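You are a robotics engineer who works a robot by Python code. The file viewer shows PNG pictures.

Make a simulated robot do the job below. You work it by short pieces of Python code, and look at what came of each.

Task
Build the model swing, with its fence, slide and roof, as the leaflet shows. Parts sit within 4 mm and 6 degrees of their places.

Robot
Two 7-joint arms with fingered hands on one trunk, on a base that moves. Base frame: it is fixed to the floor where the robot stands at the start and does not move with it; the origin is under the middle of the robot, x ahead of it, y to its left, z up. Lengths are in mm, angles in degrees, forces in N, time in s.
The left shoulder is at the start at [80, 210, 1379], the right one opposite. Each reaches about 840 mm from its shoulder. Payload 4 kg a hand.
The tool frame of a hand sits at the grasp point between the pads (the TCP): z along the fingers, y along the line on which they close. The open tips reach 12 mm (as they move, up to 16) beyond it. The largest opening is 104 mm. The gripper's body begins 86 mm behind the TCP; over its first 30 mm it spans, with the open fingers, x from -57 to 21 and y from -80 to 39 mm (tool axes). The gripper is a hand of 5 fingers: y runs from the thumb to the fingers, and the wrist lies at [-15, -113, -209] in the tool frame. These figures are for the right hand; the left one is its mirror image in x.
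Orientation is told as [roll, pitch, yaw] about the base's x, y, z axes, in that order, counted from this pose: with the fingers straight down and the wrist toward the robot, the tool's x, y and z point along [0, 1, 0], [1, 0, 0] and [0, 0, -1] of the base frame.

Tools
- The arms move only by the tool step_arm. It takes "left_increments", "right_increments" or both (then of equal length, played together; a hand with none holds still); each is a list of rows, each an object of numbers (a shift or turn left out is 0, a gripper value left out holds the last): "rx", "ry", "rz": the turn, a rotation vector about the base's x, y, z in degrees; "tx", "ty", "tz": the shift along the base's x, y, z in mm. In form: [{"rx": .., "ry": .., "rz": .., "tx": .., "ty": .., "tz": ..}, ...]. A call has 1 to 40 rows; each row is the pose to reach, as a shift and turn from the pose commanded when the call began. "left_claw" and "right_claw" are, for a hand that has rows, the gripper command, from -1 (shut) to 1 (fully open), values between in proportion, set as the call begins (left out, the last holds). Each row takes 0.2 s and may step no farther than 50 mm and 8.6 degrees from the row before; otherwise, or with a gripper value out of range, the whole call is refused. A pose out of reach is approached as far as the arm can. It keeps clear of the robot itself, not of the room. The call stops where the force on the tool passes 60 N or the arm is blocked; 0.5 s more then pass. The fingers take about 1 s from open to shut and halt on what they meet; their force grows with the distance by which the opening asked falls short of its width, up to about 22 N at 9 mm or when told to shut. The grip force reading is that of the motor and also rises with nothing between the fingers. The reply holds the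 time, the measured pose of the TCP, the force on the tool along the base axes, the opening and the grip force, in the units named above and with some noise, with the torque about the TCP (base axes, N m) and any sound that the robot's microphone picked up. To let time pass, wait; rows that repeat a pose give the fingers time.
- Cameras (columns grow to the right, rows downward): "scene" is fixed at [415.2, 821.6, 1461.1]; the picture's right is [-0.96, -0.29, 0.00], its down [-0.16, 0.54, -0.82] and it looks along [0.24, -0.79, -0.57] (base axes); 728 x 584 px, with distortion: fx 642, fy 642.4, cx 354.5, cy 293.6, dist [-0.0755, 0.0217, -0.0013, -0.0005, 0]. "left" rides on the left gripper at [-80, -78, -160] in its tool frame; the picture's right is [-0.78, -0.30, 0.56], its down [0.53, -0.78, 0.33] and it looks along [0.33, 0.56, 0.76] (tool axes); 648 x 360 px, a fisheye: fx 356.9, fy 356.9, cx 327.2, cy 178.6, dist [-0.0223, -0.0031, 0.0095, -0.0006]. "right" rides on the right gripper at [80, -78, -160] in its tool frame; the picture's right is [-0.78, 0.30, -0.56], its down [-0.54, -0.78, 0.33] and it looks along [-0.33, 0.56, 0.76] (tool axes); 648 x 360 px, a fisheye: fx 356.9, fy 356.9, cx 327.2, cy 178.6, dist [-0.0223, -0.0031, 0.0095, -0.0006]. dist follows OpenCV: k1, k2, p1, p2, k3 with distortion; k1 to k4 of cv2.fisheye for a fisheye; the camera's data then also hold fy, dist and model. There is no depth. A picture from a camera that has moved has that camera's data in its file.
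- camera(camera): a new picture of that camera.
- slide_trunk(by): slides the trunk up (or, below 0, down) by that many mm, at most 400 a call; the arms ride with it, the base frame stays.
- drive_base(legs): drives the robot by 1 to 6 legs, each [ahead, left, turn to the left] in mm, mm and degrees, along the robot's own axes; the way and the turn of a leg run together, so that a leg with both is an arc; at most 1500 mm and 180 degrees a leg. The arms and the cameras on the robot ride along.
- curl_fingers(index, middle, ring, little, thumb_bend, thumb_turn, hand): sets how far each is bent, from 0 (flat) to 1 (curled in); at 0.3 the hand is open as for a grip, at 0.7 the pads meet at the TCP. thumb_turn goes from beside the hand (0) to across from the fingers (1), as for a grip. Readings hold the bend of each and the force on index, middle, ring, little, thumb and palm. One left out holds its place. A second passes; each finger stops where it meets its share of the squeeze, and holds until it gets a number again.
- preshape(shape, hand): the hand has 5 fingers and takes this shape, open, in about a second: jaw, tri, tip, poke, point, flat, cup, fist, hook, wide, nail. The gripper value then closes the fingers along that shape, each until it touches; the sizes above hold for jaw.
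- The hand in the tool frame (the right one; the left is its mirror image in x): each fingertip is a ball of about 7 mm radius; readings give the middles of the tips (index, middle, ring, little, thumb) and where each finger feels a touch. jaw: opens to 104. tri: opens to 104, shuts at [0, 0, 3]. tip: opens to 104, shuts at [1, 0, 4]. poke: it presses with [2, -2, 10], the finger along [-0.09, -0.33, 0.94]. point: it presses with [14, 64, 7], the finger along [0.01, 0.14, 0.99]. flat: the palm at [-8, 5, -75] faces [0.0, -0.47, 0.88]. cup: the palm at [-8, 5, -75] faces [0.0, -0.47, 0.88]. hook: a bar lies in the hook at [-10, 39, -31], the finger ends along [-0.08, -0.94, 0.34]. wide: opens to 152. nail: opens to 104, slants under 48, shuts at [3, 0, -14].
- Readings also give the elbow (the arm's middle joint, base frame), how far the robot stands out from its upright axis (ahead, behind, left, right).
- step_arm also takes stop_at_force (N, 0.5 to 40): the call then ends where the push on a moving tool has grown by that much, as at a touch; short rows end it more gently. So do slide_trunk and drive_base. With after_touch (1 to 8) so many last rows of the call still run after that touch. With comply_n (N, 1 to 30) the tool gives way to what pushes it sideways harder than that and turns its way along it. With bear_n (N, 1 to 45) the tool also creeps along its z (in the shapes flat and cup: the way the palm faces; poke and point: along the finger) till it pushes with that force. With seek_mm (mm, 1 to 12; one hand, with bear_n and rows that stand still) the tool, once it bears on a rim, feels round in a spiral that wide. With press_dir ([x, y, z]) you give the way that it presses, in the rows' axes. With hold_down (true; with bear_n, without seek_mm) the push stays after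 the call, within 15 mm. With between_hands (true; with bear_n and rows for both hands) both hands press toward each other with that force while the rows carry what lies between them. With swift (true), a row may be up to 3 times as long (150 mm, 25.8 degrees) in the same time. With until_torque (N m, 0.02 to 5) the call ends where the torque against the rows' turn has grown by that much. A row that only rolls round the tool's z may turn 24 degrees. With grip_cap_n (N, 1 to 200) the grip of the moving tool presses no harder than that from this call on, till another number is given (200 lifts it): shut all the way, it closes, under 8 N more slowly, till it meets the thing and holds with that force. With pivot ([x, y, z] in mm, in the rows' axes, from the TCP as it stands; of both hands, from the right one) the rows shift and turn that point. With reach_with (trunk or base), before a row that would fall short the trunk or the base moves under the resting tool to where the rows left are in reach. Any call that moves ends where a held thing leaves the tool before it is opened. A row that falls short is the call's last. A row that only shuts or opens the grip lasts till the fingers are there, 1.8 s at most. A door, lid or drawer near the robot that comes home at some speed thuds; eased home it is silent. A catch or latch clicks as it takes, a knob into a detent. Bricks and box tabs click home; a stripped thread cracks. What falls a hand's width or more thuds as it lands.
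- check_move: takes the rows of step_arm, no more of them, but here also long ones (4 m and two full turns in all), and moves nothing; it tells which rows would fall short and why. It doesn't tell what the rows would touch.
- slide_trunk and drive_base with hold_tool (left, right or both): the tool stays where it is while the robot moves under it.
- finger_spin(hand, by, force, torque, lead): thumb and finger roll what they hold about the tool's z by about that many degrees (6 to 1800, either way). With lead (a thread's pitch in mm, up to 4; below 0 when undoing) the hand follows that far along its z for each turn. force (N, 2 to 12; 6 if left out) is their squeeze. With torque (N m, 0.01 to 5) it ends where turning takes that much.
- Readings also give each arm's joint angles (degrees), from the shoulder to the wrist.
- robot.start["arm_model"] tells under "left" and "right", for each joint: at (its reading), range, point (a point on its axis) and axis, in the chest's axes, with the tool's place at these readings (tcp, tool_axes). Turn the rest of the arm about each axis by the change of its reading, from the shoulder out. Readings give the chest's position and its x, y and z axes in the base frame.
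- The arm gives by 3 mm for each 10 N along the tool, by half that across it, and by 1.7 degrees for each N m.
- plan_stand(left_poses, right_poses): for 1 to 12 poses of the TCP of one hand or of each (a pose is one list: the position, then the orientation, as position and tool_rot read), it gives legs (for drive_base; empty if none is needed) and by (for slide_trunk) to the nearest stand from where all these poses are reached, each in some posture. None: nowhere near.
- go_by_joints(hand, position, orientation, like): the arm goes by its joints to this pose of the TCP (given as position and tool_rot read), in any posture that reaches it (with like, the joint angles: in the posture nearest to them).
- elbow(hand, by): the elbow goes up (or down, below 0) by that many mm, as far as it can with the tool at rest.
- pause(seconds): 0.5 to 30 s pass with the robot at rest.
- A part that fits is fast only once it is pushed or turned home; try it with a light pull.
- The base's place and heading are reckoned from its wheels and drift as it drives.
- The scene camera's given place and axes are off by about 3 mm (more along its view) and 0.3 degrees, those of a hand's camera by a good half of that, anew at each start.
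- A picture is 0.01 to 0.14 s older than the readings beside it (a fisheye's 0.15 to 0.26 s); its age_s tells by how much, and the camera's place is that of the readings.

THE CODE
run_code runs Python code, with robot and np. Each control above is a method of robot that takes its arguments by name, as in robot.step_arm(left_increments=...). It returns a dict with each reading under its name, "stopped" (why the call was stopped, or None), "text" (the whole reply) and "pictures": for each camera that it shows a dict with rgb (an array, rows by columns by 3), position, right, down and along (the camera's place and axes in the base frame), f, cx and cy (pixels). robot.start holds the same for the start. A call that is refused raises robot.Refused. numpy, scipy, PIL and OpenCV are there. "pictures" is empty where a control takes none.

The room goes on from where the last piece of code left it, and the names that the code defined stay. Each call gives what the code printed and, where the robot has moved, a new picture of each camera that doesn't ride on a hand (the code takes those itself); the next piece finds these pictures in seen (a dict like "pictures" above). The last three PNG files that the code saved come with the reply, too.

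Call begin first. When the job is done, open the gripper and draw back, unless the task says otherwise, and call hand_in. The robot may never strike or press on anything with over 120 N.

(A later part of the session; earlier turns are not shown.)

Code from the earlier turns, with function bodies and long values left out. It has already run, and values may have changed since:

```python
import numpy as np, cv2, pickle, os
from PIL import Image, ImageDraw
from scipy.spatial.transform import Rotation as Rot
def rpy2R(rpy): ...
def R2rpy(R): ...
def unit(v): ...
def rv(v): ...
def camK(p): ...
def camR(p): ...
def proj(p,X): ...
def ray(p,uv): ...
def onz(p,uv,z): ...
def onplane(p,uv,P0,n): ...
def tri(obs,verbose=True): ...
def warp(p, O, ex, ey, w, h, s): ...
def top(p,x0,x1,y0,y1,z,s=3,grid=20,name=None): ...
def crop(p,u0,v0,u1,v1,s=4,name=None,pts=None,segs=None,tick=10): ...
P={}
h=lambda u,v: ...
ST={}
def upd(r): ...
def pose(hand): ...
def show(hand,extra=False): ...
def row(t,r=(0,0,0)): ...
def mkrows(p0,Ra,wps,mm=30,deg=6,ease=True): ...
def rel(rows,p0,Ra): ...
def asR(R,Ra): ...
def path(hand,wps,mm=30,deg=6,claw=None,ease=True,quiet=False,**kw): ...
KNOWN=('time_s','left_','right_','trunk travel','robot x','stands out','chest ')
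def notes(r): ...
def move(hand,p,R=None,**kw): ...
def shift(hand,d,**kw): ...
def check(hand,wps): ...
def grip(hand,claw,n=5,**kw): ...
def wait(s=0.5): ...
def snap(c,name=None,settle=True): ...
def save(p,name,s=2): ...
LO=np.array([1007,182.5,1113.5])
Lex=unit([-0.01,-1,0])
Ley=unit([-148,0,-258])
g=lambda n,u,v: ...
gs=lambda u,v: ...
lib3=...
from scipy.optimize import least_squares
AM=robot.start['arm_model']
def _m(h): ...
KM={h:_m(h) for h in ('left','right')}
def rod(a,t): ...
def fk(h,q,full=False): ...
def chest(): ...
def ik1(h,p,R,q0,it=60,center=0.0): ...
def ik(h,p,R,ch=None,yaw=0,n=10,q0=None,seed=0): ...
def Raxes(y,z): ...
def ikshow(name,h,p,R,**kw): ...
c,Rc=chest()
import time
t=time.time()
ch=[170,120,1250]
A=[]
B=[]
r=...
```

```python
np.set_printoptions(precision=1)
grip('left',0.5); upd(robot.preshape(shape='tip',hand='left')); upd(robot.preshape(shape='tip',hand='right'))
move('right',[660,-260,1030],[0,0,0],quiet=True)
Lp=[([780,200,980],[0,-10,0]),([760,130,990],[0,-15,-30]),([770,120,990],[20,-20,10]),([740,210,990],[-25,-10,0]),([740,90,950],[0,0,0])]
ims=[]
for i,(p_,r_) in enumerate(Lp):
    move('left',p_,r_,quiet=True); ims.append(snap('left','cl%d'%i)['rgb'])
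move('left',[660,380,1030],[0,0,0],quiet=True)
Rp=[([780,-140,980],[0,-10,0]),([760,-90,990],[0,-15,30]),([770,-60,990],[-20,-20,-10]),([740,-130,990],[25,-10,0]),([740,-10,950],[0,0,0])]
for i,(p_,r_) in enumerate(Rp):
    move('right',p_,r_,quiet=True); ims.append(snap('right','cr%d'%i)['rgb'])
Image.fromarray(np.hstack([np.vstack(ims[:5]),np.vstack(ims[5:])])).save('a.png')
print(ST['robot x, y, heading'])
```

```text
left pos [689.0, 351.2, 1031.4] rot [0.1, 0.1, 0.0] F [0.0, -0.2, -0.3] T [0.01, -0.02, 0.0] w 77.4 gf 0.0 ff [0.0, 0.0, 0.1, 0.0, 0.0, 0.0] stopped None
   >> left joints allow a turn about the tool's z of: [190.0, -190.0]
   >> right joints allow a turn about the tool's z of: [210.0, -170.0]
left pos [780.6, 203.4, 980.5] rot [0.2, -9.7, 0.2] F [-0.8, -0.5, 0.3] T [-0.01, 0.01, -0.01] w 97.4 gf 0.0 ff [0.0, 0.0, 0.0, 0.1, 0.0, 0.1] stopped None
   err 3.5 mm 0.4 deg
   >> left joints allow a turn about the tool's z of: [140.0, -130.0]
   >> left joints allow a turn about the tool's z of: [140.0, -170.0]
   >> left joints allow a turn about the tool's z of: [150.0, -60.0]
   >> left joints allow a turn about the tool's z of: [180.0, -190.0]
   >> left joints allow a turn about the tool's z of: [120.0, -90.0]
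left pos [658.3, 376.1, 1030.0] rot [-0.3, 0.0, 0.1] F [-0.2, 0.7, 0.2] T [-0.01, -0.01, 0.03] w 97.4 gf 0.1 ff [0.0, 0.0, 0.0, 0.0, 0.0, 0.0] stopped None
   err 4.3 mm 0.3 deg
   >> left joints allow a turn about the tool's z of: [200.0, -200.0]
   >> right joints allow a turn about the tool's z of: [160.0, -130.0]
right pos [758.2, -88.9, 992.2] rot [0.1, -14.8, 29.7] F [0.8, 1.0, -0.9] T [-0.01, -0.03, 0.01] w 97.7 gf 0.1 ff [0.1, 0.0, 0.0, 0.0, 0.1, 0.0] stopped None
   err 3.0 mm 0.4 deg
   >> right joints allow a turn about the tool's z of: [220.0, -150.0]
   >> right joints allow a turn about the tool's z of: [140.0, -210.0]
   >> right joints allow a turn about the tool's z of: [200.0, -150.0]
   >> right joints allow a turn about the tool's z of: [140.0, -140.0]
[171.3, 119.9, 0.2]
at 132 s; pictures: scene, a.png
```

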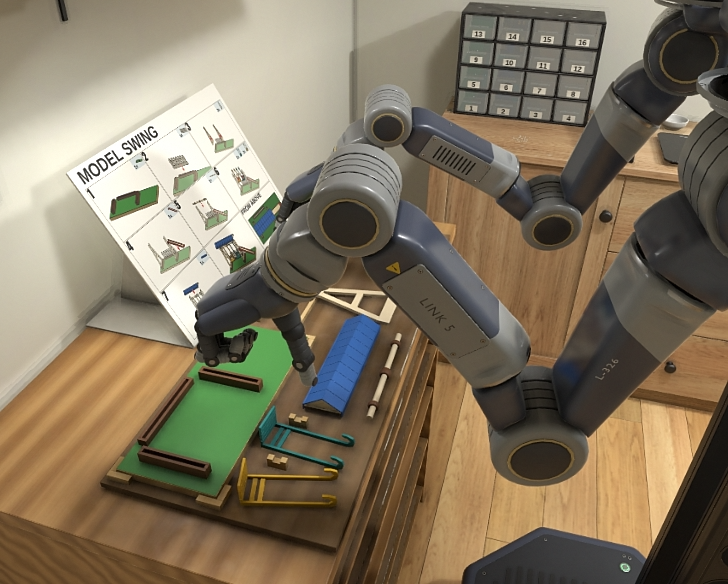

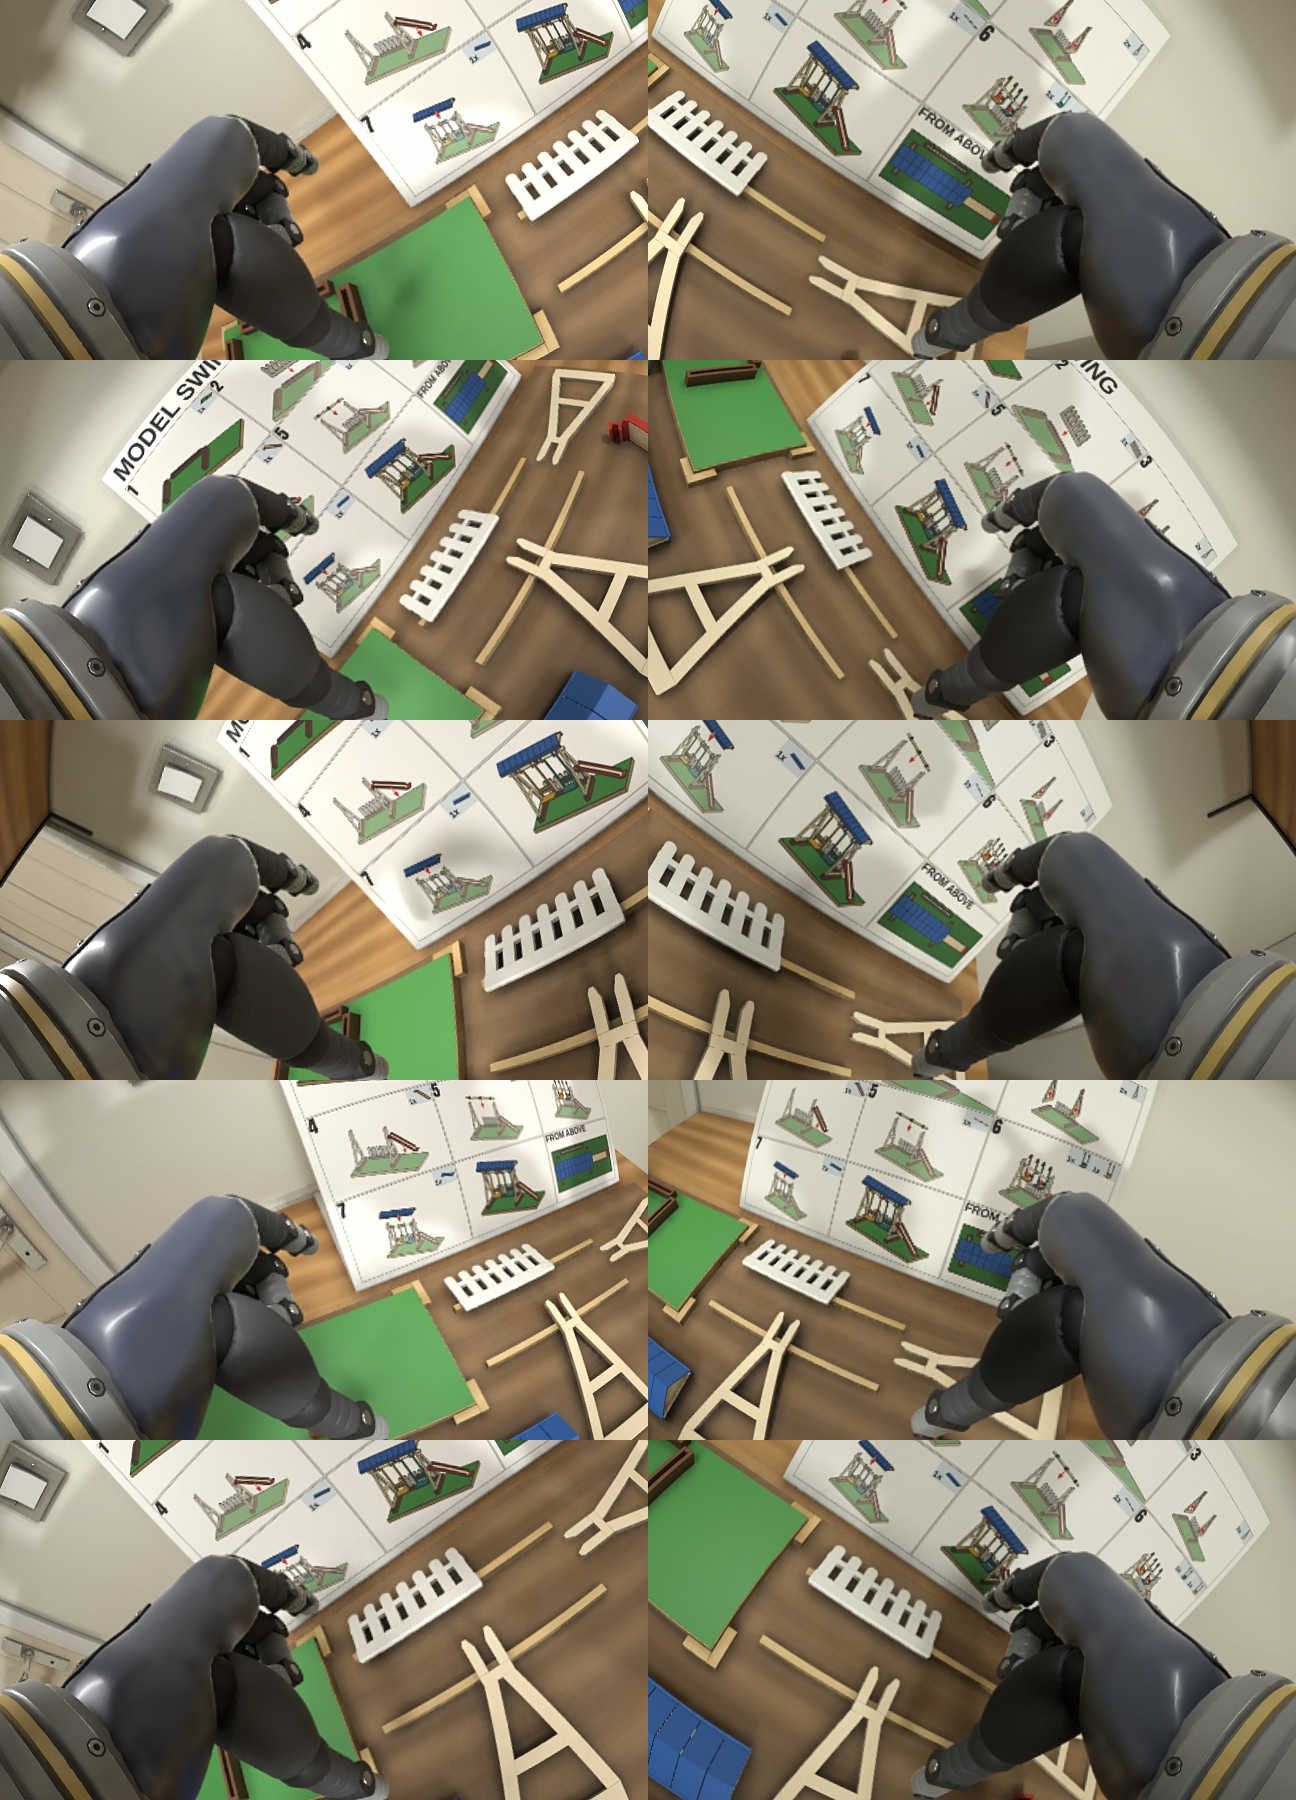

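```python
lib4 = r'''
from scipy.ndimage import map_coordinates, gaussian_filter
HP=np.array([(250,360),(255,325),(325,270),(335,240),(335,195),(315,150),(375,112),(440,103),(505,150),(590,225),(648,230),(648,360)])
def handmask(c):
    m=np.ones((360,648),np.uint8); q=HP.copy()
    if c=='left': q[:,0]=654-q[:,0]; q[q[:,0]<8,0]=0
    cv2.fillPoly(m,[q],0); m[:3]=0; m[-3:]=0; m[:,:3]=0; m[:,-3:]=0; return m
HM={'left':handmask('left'),'right':handmask('right'),'scene':np.ones((584,728),np.uint8)}
def corr(p,c6,w3=None):
    q=dict(p); Rc=camR(p); R2=rv(c6[:3])@Rc; pos=np.array(p['position'])+Rc.T@c6[3:6]
    if w3 is not None:
        Rw=rv([0,0,w3[2]]); o=np.array([750,150,0.]); pos=Rw@(pos-o)+o+[w3[0],w3[1],0]; R2=R2@Rw.T
    q['position']=pos; q['right'],q['down'],q['along']=R2; return q
def sub(r):
    j,i=np.unravel_index(r.argmax(),r.shape)
    if min(i,j)==0 or i==r.shape[1]-1 or j==r.shape[0]-1: return None
    f=lambda a,b,c:0.5*(a-c)/(a-2*b+c)
    return i+f(*r[j,i-1:i+2]),j+f(*r[j-1:j+2,i]),r[j,i]
'''
open('lib4.py','w').write(lib4); exec(lib4)
RAW=dict(P)
ctype={n:('scene' if n.startswith('scene') else 'left' if n in('left0','s5','s6','s7','s8','s9') or n.startswith('cl') else 'right') for n in RAW}
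old={n:not n.startswith(('cl','cr','scene')) for n in RAW}
def leafmatch(PP,LO,Lex,Ley,srch):
    s=3; G={};M={}
    for n,p in PP.items():
        im=warp(p,LO,Lex,Ley,415,298,s); g_=cv2.cvtColor(im,cv2.COLOR_RGB2GRAY).astype(np.float32)
        G[n]=cv2.GaussianBlur(g_,(0,0),2.0)
        q=dict(p); q['rgb']=HM[ctype[n]]*255; M[n]=warp(q,LO,Lex,Ley,415,298,s)>250
    kps=[]
    for n in ['lf1','lf2','cl0','cl1']:
        m=cv2.erode(M[n].astype(np.uint8),np.ones((70,70))); m[:40]=0;m[-60:]=0;m[:,:50]=0;m[:,-50:]=0
        k=cv2.goodFeaturesToTrack(G[n],80,0.02,45,mask=m,blockSize=15)
        for a in k[:,0]:
            if all(np.linalg.norm(a-b)>40 for b,_ in kps): kps.append((a,n))
    obs=[];X0=[];w=26
    for a,n0 in kps:
        i,j=int(a[0]),int(a[1]); T=G[n0][j-w:j+w+1,i-w:i+w+1]; o=[]
        for n in PP:
            W=w+srch
            if j-W<0 or i-W<0 or j+W>=G[n].shape[0] or i+W>=G[n].shape[1] or not M[n][j-w-5:j+w+6,i-w-5:i+w+6].all(): continue
            r=sub(cv2.matchTemplate(G[n][j-W:j+W+1,i-W:i+W+1],T,cv2.TM_CCOEFF_NORMED))
            if r and r[2]>0.9: o.append((n,proj(PP[n],LO+Lex*(i+r[0]-srch)/s+Ley*(j+r[1]-srch)/s)))
        if len(o)>=4:
            obs+=[(len(X0),n,uv) for n,uv in o]; X0.append([i/s,j/s])
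    return obs,np.array(X0)
def plateedges(PP,pl):
    # pl: cx,cy,z,yaw,hx,hy
    out=[]; Rz=rv([0,0,pl[3]]); c=np.array(pl[:3])
    for n,p in PP.items():
        if n in('left0','right0'): continue
        f=p['rgb'].astype(float); gr=(f[...,1]-f[...,0])/(f.sum(2)+30)
        for e,(nx,ny) in enumerate([(1,0),(-1,0),(0,1),(0,-1)]):
            N=Rz@[nx,ny,0]; T=Rz@[-ny,nx,0]; hN=pl[4] if nx else pl[5]; hT=pl[5] if nx else pl[4]
            for t in np.arange(-hT+6,hT-5,9):
                ss=np.arange(-8,8.01,0.25); X=c+N*(hN+ss[:,None])+T*t; uv=proj(p,X)
                if uv.min()<3 or uv[:,0].max()>f.shape[1]-4 or uv[:,1].max()>f.shape[0]-4 or not HM[ctype[n]][uv[:,1].astype(int),uv[:,0].astype(int)].all(): continue
                v=np.mean([map_coordinates(gr,proj(p,X+T*d)[:,::-1].T,order=1) for d in(-2,-1,0,1,2)],0)
                if v[:8].min()<0.12 or v[-8:].max()>0: continue
                mid=(v[:8].mean()+v[-8:].mean())/2; k=np.argmax(v<mid); sx=ss[k-1]+0.25*(v[k-1]-mid)/(v[k-1]-v[k])
                out.append((n,e,proj(p,c+N*(hN+sx)+T*t)))
    return out
obs,X0=leafmatch(RAW,LO,Lex,Ley,24); print(len(obs),len(X0))
pl0=[760,281,869.3,0,65,150]
eo=plateedges(RAW,pl0); print(len(eo))
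def unpack(x): return {'left':x[0:6],'right':x[6:12],'scene':x[12:18]},x[18:21],x[21:24],x[24:30],x[30:].reshape(-1,2)
def cams(x):
    C,w3,lp,pl,XY=unpack(x); return {n:corr(p,C[ctype[n]],w3 if old[n] else None) for n,p in RAW.items()}
def res(x,parts=False):
    C,w3,lp,pl,XY=unpack(x); PP=cams(x); Ln=np.cross(Lex,Ley)
    X=LO+XY[:,:1]*Lex+XY[:,1:]*Ley+Ln*(lp[0]+lp[1]*(XY[:,:1]-200)/200+lp[2]*(XY[:,1:]-150)/200)
    r1={n:(proj(PP[n],X[I])-U).ravel() for n,(I,U) in OB.items()}
    Rz=rv([0,0,pl[3]]); r2={}
    for n,(E,Dc) in EB.items():
        D=Dc@camR(PP[n]); o=PP[n]['position']; t=(pl[2]-o[2])/D[:,2]; Q=(o+D*t[:,None]-pl[:3])@Rz
        d=np.choose(E,[Q[:,0]-pl[4],-Q[:,0]-pl[4],Q[:,1]-pl[5],-Q[:,1]-pl[5]]); r2[n]=d*PP[n]['f']/t*0.7
    pr=np.r_[x[0:3]/0.3,x[3:6]/2,x[6:9]/0.3,x[9:12]/2,x[12:15]/1,x[15:18]/10]*0.3
    if parts: return r1,r2
    return np.concatenate(list(r1.values())+list(r2.values())+[pr])
def prep():
    global OB,EB
    OB={n:(np.array([o[0] for o in obs if o[1]==n]),np.array([o[2] for o in obs if o[1]==n])) for n in RAW if any(o[1]==n for o in obs)}
    EB={n:(np.array([o[1] for o in eo if o[0]==n]),np.array([camR(RAW[n])@ray(RAW[n],o[2]) for o in eo if o[0]==n])) for n in RAW if any(o[0]==n for o in eo)}
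prep()
x0=np.r_[np.zeros(24),pl0,X0.ravel()]
sol=least_squares(res,x0,loss='soft_l1',f_scale=0.4,max_nfev=25)
np.set_printoptions(precision=2)
print(unpack(sol.x)[:4])
r1,r2=res(sol.x,True)
for n in RAW: print(n,(len(r1[n])//2,r1[n].reshape(-1,2).mean(0),r1[n].std().round(2)) if n in r1 else '',(len(r2[n]),r2[n].mean().round(2),r2[n].std().round(2)) if n in r2 else '')
```

```text
974 111
474
({'left': array([ 0.1 , -0.  , -0.24,  2.2 , -1.25,  0.14]), 'right': array([-0.  ,  0.  , -0.15,  2.83,  4.31, -1.7 ]), 'scene': array([-0.18,  0.07, -0.04,  0.53,  1.71,  2.48])}, array([3.23, 1.88, 0.07]), array([ 1.93,  1.6 , -0.14]), array([761.27, 280.45, 871.91,   0.16,  64.49, 149.99]))
scene0 (100, array([ 0.  , -0.01]), np.float64(0.42)) (70, np.float64(-0.07), np.float64(0.18))
left0 (13, array([0.19, 0.02]), np.float64(0.29)) 
right0 (23, array([ 0.35, -0.44]), np.float64(0.5)) 
lf1 (71, array([-0.38, -0.9 ]), np.float64(0.63)) (13, np.float64(0.14), np.float64(0.59))
lf2 (74, array([0.53, 0.15]), np.float64(0.39)) 
lf3 (62, array([0.16, 0.14]), np.float64(1.26)) 
lf4 (54, array([0.03, 0.23]), np.float64(0.28)) 
s1 (34, array([-0.44, -0.18]), np.float64(0.76)) (10, np.float64(0.33), np.float64(0.07))
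s2 (8, array([-2.02, -0.44]), np.float64(2.11)) 
s3 (4, array([-0.04,  0.12]), np.float64(0.54)) 
s4 (29, array([-0.63, -0.16]), np.float64(1.01)) (12, np.float64(-0.96), np.float64(0.86))
s5 (13, array([ 0.97, -1.48]), np.float64(1.8)) (26, np.float64(-0.52), np.float64(0.35))
s6  (47, np.float64(-0.02), np.float64(0.32))
s7  (41, np.float64(-0.02), np.float64(0.17))
s8  (48, np.float64(0.22), np.float64(0.37))
s9 (8, array([ 0.51, -1.55]), np.float64(1.03)) (43, np.float64(-0.31), np.float64(0.69))
cl0 (37, array([0.44, 0.85]), np.float64(0.51)) (28, np.float64(0.72), np.float64(0.38))
cl1 (48, array([-0.23,  0.1 ]), np.float64(0.8)) (16, np.float64(0.11), np.float64(0.18))
cl2 (37, array([-0.5 , -0.95]), np.float64(0.57)) (25, np.float64(-0.31), np.float64(0.14))
cl3 (74, array([-0.33,  0.1 ]), np.float64(0.58)) (30, np.float64(0.28), np.float64(0.2))
cl4 (26, array([0.13, 0.59]), np.float64(0.27)) (5, np.float64(-0.32), np.float64(0.03))
cr0 (50, array([0.07, 0.47]), np.float64(0.43)) 
cr1 (51, array([0.11, 0.62]), np.float64(0.49)) (33, np.float64(-0.05), np.float64(0.34))
cr2 (51, array([ 0.54, -0.42]), np.float64(1.28)) 
cr3 (70, array([-0.26,  0.11]), np.float64(0.45)) 
cr4 (37, array([ 0.16, -1.05]), np.float64(1.43)) (27, np.float64(0.14), np.float64(0.64))
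at 132 s; pictures: none, as the robot has not moved
```

```python
im=Image.new('RGB',(1296,1080))
for k,n in enumerate(['lf3','cr4','cr2','cl2','s4','cl1']):
    a=Image.fromarray(RAW[n]['rgb']); d=ImageDraw.Draw(a)
    for u,e in zip(OB[n][1],r1[n].reshape(-1,2)):
        d.line([tuple(u),tuple(u+e*15)],fill=(255,0,255),width=2); d.ellipse([u[0]-2,u[1]-2,u[0]+2,u[1]+2],fill=(0,0,255))
    im.paste(a,(648*(k%2),360*(k//2)))
im.save('a.png')
```

```text
at 132 s; pictures: a.png
```

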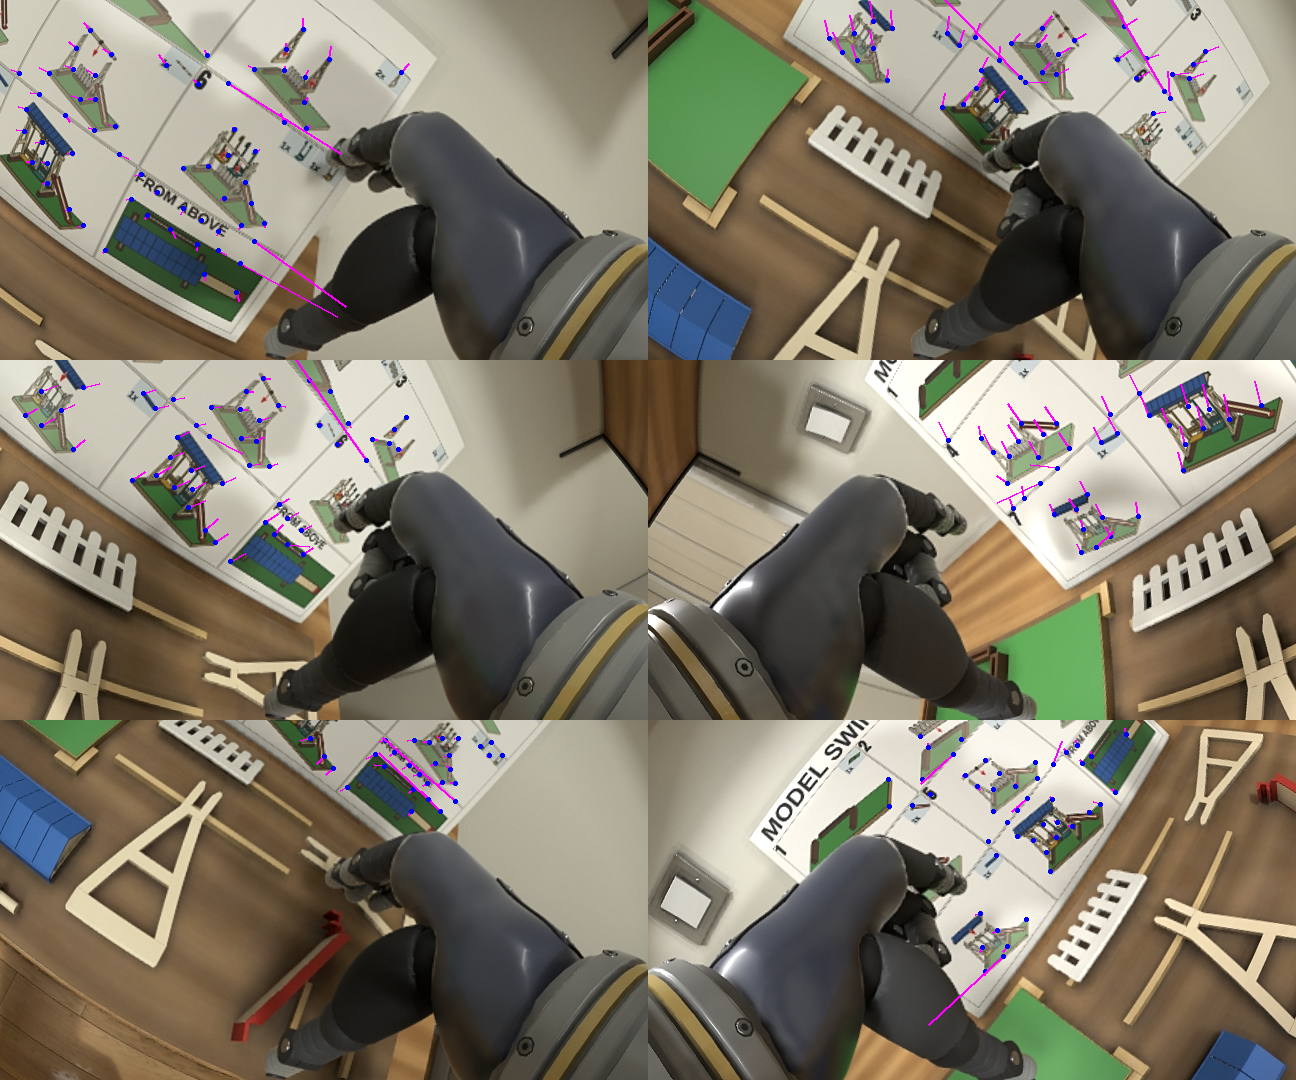

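```python
bad=set()
for n in OB:
    e=r1[n].reshape(-1,2); e=e-np.median(e,0)
    for i,ee in zip(OB[n][0],e):
        if np.linalg.norm(ee)>1.3: bad.add(i)
keep=[i for i in range(len(X0)) if i not in bad]; mp={i:k for k,i in enumerate(keep)}
obs=[(mp[i],n,uv) for i,n,uv in obs if i in mp]; XY1=unpack(sol.x)[4][keep]; prep(); print(len(keep))
names=[n for n in RAW if n!='scene0']; NX=30+2*len(keep)
def cams(x):
    C,w3,lp,pl,XY=unpack(x[:NX]); D=dict(zip(names,x[NX:].reshape(-1,6))); D['scene0']=np.zeros(6)
    return {n:corr(p,C[ctype[n]]+D[n],w3 if old[n] else None) for n,p in RAW.items()}
_unp=lambda x:({'left':x[0:6],'right':x[6:12],'scene':x[12:18]},x[18:21],x[21:24],x[24:30],x[30:NX].reshape(-1,2))
unpack=_unp
def res2(x): return np.r_[res(x),(x[NX:].reshape(-1,6)/[0.08,0.08,0.08,0.6,0.6,0.6]).ravel()*0.25]
sol2=least_squares(res2,np.r_[sol.x[:30],XY1.ravel(),np.zeros(6*len(names))],max_nfev=12)
print(unpack(sol2.x)[:4])
r1,r2=res(sol2.x,True); D=dict(zip(names,sol2.x[NX:].reshape(-1,6)))
for n in RAW: print(n,r1[n].std().round(2) if n in r1 else '-',r2[n].std().round(2) if n in r2 else '-',D.get(n),'world',camR(RAW[n]).T@D[n][3:] if n in D else '')
```

```text
96
({'left': array([ 0.02, -0.09, -0.1 ,  1.55,  0.2 ,  0.99]), 'right': array([-0.01, -0.06, -0.07,  1.28,  3.62, -2.  ]), 'scene': array([-0.19,  0.07,  0.18, -0.08,  2.09,  3.12])}, array([2.99, 1.49, 0.03]), array([ 2.9 ,  2.31, -0.52]), array([760.88, 280.97, 871.63,   0.27,  64.4 , 149.55]))
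scene0 0.1 0.11 None world 
left0 0.09 - [ 0.03 -0.   -0.02  0.05  0.14  0.04] world [-0.1   0.05 -0.1 ]
right0 0.18 - [-0.04 -0.06 -0.01  0.3  -0.18 -0.11] world [ 0.17 -0.1   0.31]
lf1 0.09 0.08 [-0.05  0.03 -0.09 -0.4  -0.77 -0.19] world [0.15 0.83 0.29]
lf2 0.06 - [-0.02 -0.04 -0.02  0.13 -0.16  0.97] world [ 0.88 -0.33 -0.3 ]
lf3 0.06 - [-0.06 -0.01  0.01  0.48 -0.06 -0.87] world [-0.63 -0.05  0.78]
lf4 0.08 - [-0.04  0.07 -0.    0.13  0.25  0.08] world [-0.07 -0.26 -0.11]
s1 0.06 0.06 [ 0.    0.01  0.   -0.39 -0.11 -0.49] world [-0.3   0.53  0.2 ]
s2 0.05 - [ 0.    0.03  0.01 -0.46 -0.03  0.1 ] world [-0.05  0.34 -0.32]
s3 0.02 - [ 0.01  0.01  0.01 -0.12  0.1   0.05] world [-0.08  0.02 -0.13]
s4 0.08 0.04 [ 0.01  0.01  0.1  -0.5   0.75 -0.72] world [-1.14  0.23  0.02]
s5 0.07 0.11 [-0.07 -0.01  0.03  0.16 -0.26 -0.65] world [-0.21 -0.48  0.49]
s6 - 0.09 [-0.02 -0.01 -0.01 -0.16 -0.58  0.65] world [ 0.86  0.03 -0.21]
s7 - 0.11 [-0.03 -0.02 -0.03  0.26 -0.14 -0.15] world [-0.05 -0.33  0.02]
s8 - 0.11 [ 0.03 -0.01 -0.07  0.6   0.26  0.66] world [ 0.11 -0.1  -0.91]
s9 0.06 0.07 [-0.07 -0.03  0.08  0.23 -0.5   0.22] world [ 0.46 -0.37 -0.07]
cl0 0.06 0.09 [ 0.05 -0.01 -0.05 -0.1   0.84 -0.43] world [-0.87  0.38 -0.04]
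cl1 0.11 0.13 [ 0.01  0.01 -0.03 -0.21  0.33 -0.29] world [-0.23  0.41  0.12]
cl2 0.1 0.05 [ 0.04 -0.03  0.09 -0.23 -0.68 -0.24] world [ 0.36 -0.37  0.55]
cl3 0.08 0.11 [ 0.01  0.07  0.01 -0.5   0.32  0.05] world [-0.05  0.58 -0.13]
cl4 0.07 0.03 [ 0.02  0.02 -0.02  0.11  0.29  0.28] world [-0.1   0.16 -0.37]
cr0 0.09 - [ 0.06  0.01 -0.01  0.5   0.47  0.04] world [-0.21 -0.66  0.07]
cr1 0.06 0.07 [ 0.04  0.01 -0.01  0.43  0.71  0.46] world [ 0.36 -0.79 -0.38]
cr2 0.1 - [ 0.02 -0.04  0.04  0.19 -0.54  0.53] world [ 0.73 -0.21  0.17]
cr3 0.08 - [ 0.06 -0.05  0.03 -0.36  0.2   0.82] world [ 0.34  0.28 -0.8 ]
cr4 0.1 0.08 [-0.   -0.01 -0.06  0.23 -0.14 -0.93] world [-0.34  0.2   0.88]
at 132 s; pictures: none, as the robot has not moved
```

```python
CAL=unpack(sol2.x)[0]; PL=unpack(sol2.x)[3].copy(); P=cams(sol2.x); S=P['scene0']
pickle.dump((CAL,PL,P),open('cal.pkl','wb'))
lib5 = r'''
def snap(c,name=None,settle=True):
    if settle: wait(0.5)
    p=corr(robot.camera(camera=c)['pictures'][c],CAL[c]); p['cam']=c
    for hnd in ('left','right'):
        p[hnd+'_pose']=pose(hnd); p[hnd+'_tips']=ST.get(hnd+'_fingertips'); p[hnd+'_q']=ST.get(hnd+'_joint angles')
    if name:
        P[name]=p; pickle.dump(p,open('pic_'+name+'.pkl','wb'))
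    return p
def around(p,X,r=60,s=5,**kw):
    u,v=proj(p,X); return crop(p,u-r,v-r,u+r,v+r,s,**kw)
def tile(ims,name,cols=None):
    cols=cols or len(ims); w=max(i.width for i in ims); h_=max(i.height for i in ims)
    im=Image.new('RGB',(w*cols,h_*(-(-len(ims)//cols))))
    for k,a in enumerate(ims): im.paste(a,(w*(k%cols),h_*(k//cols)))
    im.save(name)
KNOWN=KNOWN+('left joints allow','right joints allow')
'''
open('lib5.py','w').write(lib5); exec(lib5)
for n in P: P[n]['cam']=ctype[n]
tile([around(P[n],[805,45,868],95,4) for n in ['cl2','cr2','cl4','cr4']],'a.png',2)
tile([around(P[n],[805,45,868],50,7) for n in ['scene0','cr1']],'b.png',2)
```

```text
at 132 s; pictures: a.png, b.png
```

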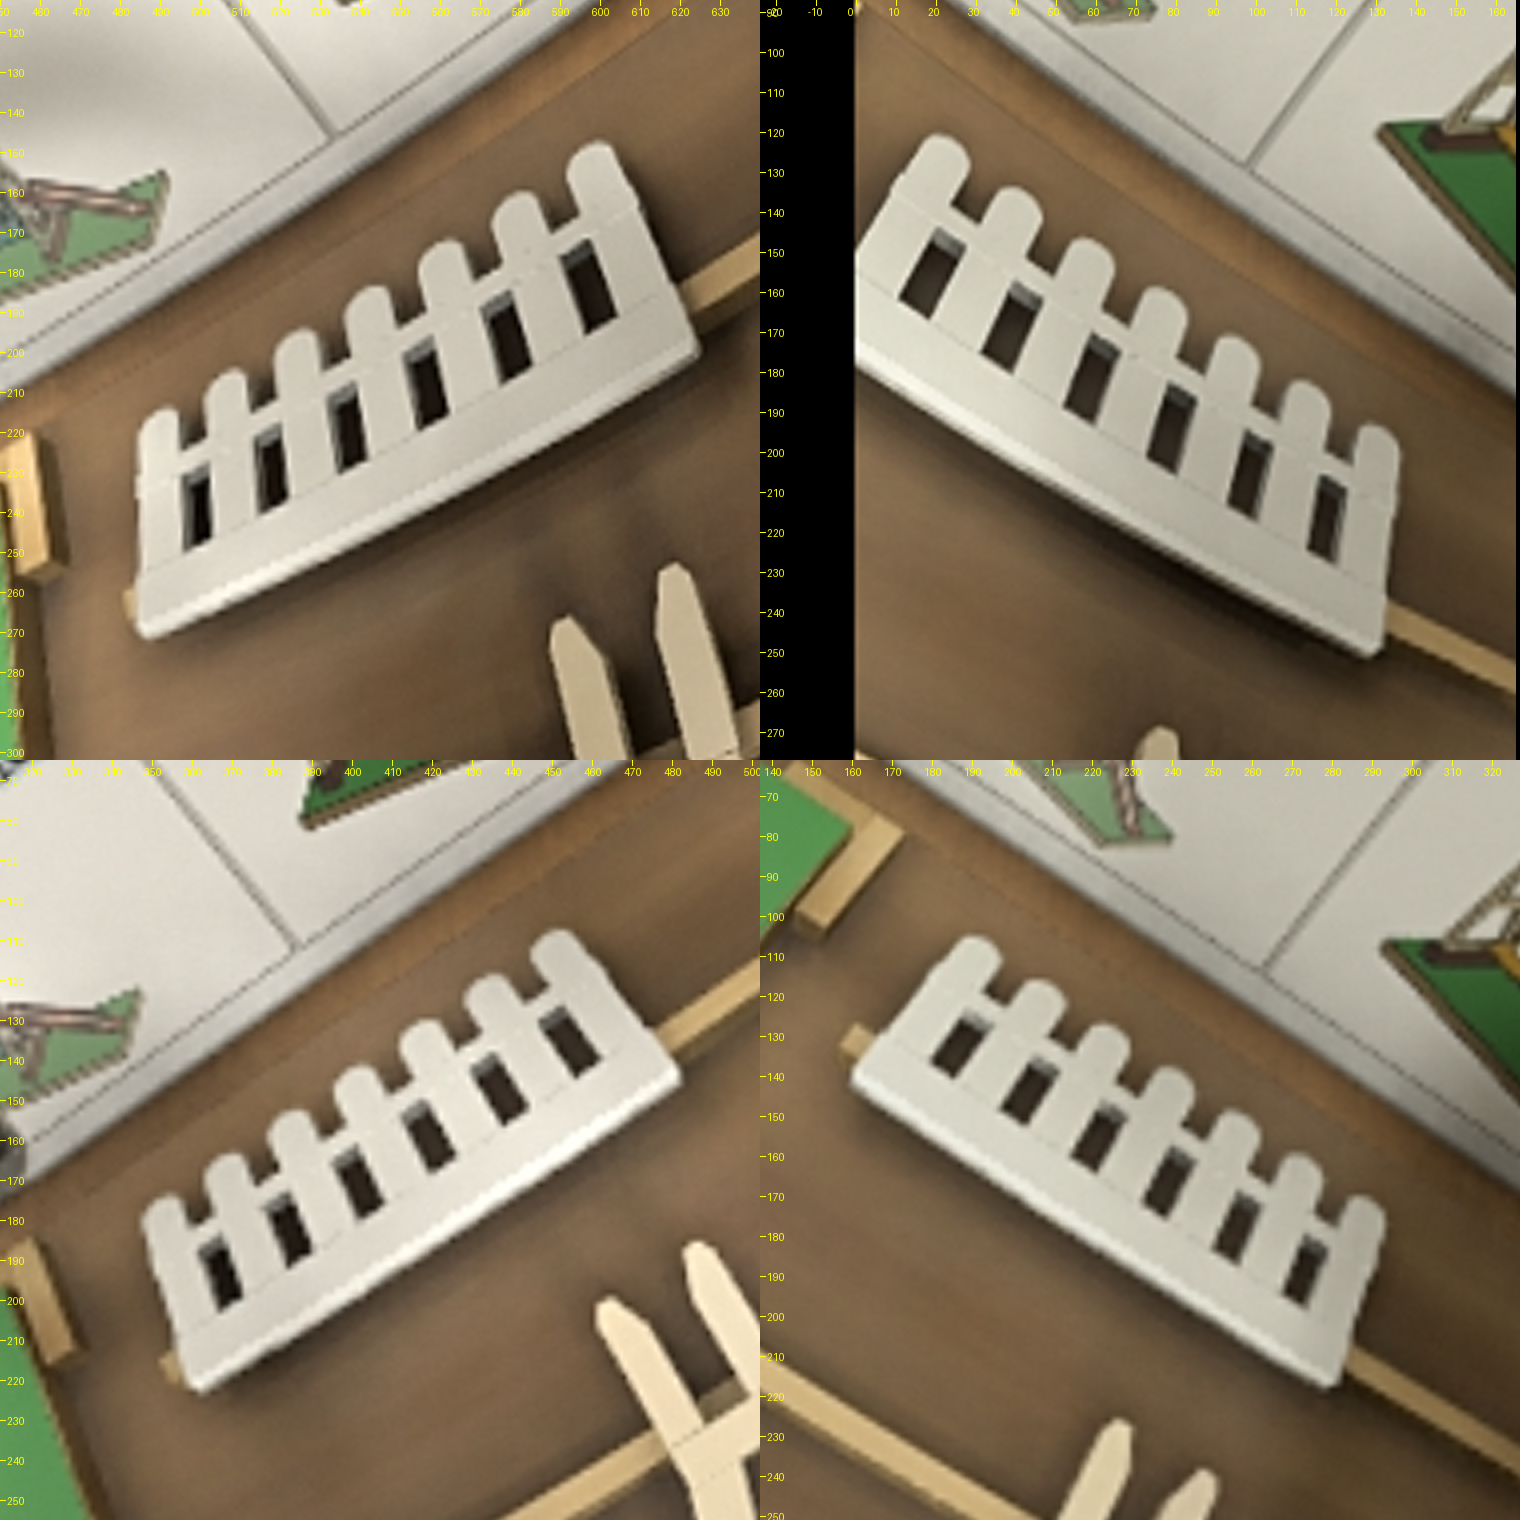

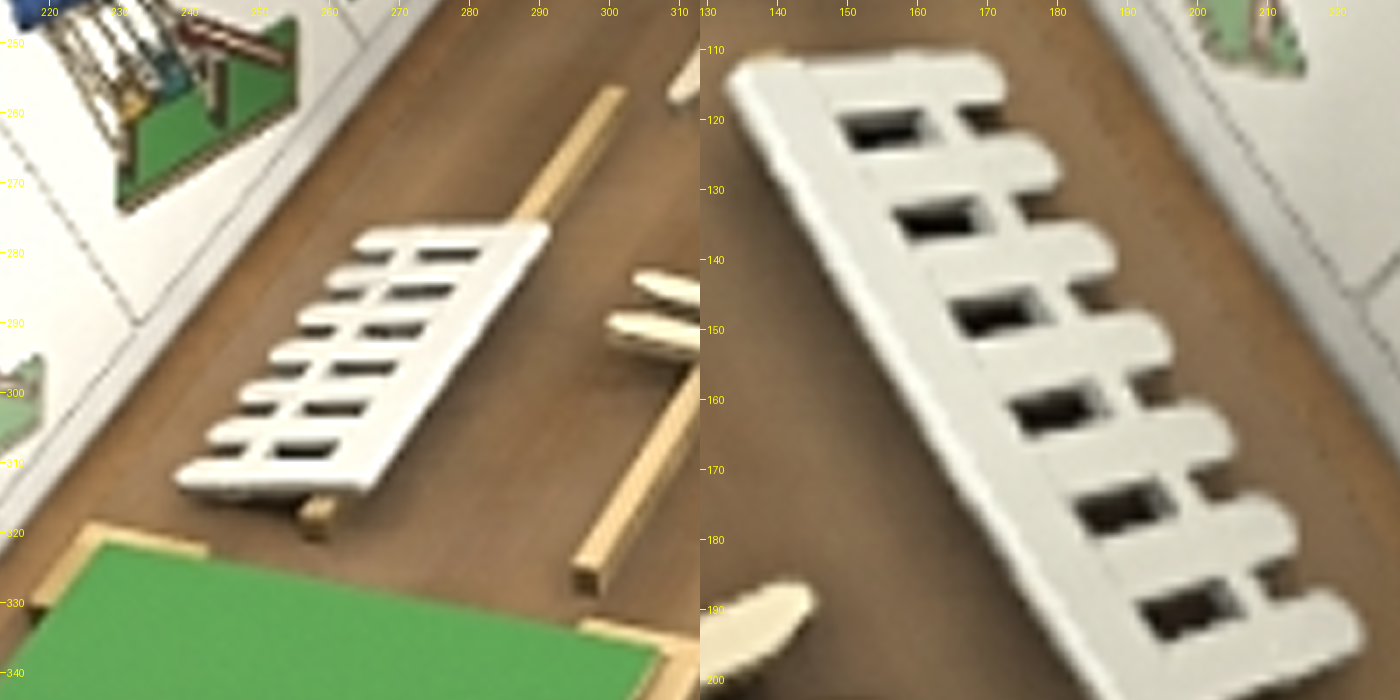

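```python
lib6 = r'''
TL={}
def views(ns,X,r=80,s=4,name='a.png',cols=2,segs=None,pts=None):
    ims=[];L=[]
    for k,n in enumerate(ns):
        p=P[n]; u,v=proj(p,X); rr=r if p['cam']!='scene' else int(r*0.55); ss=s*r/rr
        u0,v0=int(u-rr),int(v-rr); ims.append(crop(p,u0,v0,u0+2*rr,v0+2*rr,ss,segs=segs,pts=pts,tick=0)); ImageDraw.Draw(ims[-1]).text((4,4),n,fill=(255,255,0)); L.append((n,u0,v0,ss))
    TL[name]=(L,max(i.width for i in ims),cols); tile(ims,name,cols)
def px(x,y,name='a.png'):
    L,w,cols=TL[name]; i,j=int(x//w),int(y//w); n,u0,v0,s=L[j*cols+i]; return P[n],(u0+(x-i*w)/s,v0+(y-j*w)/s)
def T3(*xy,name='a.png'): return tri([px(x,y,name) for x,y in xy])
def face(p,O,ex,ey,a0,a1,b0,b1,s=7,grid=10):
    ex=np.array(ex,float);ey=np.array(ey,float)
    im=Image.fromarray(warp(p,np.array(O)+ex*a0+ey*b1,ex,-ey,a1-a0,b1-b0,s)); d=ImageDraw.Draw(im)
    for a in np.arange(np.ceil(a0/grid)*grid,a1,grid):
        d.text(((a-a0)*s-6,2),'%d'%a,fill=(255,255,0))
        for b in np.arange(np.ceil(b0/grid)*grid,b1,grid):
            u,v=(a-a0)*s,(b1-b)*s; d.line([u-3,v,u+3,v],fill=(255,0,255)); d.line([u,v-3,u,v+3],fill=(255,0,255))
    for b in np.arange(np.ceil(b0/grid)*grid,b1,grid): d.text((2,(b1-b)*s-5),'%d'%b,fill=(255,255,0))
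    return im
'''
open('lib6.py','w').write(lib6); exec(lib6)
np.set_printoptions(precision=1)
TL['a.png']=([('cl2',450,112,4),('cr2',-24,87,4),('cl4',312,65,4),('cr4',137,61,4)],760,2)
a=T3((185,553),(897,300),(220,1314),(930,1064))
b=T3((618,318),(1335,565),(601,1062),(1305,1311))
c=T3((162,408),(942,134),(158,1196),(977,936))
d=T3((597,142),(1378,424),(556,929),(1367,1195))
ex=unit(b-a+d-c); ey=(c+d-a-b)/2; ey=unit(ey-ex*(ey@ex)); print(ex*100,ey*100)
O=(c+d)/2
tile([face(P[n],O,ex,ey,-65,65,-55,10,6) for n in ['cl2','cr2','cl4','cr4']],'b.png',2)
tile([top(P[n],700,830,240,425,885,s=5,grid=10) for n in ['s8','s9','scene0','s7']],'c.png',2)
```

```text
tri [790.9  89.  871.6] res [[0.0, 0.1], [0.4, 0.1], [-0.0, -0.3], [-0.5, -0.1]]
tri [791.1   0.7 871.1] res [[-0.2, -0.0], [-0.2, 0.2], [0.1, -0.2], [0.0, -0.1]]
tri [833.1  97.7 854.3] res [[0.6, -0.1], [0.2, -0.4], [-0.5, 1.1], [0.7, -0.1]]
tri [833.6  -7.2 853.3] res [[0.3, -1.1], [-0.6, 0.1], [-1.5, 0.6], [0.7, 1.2]]
[   0.3 -100.    -0.8] [ 92.4   0.6 -38.2]
at 132 s; pictures: b.png, c.png
```

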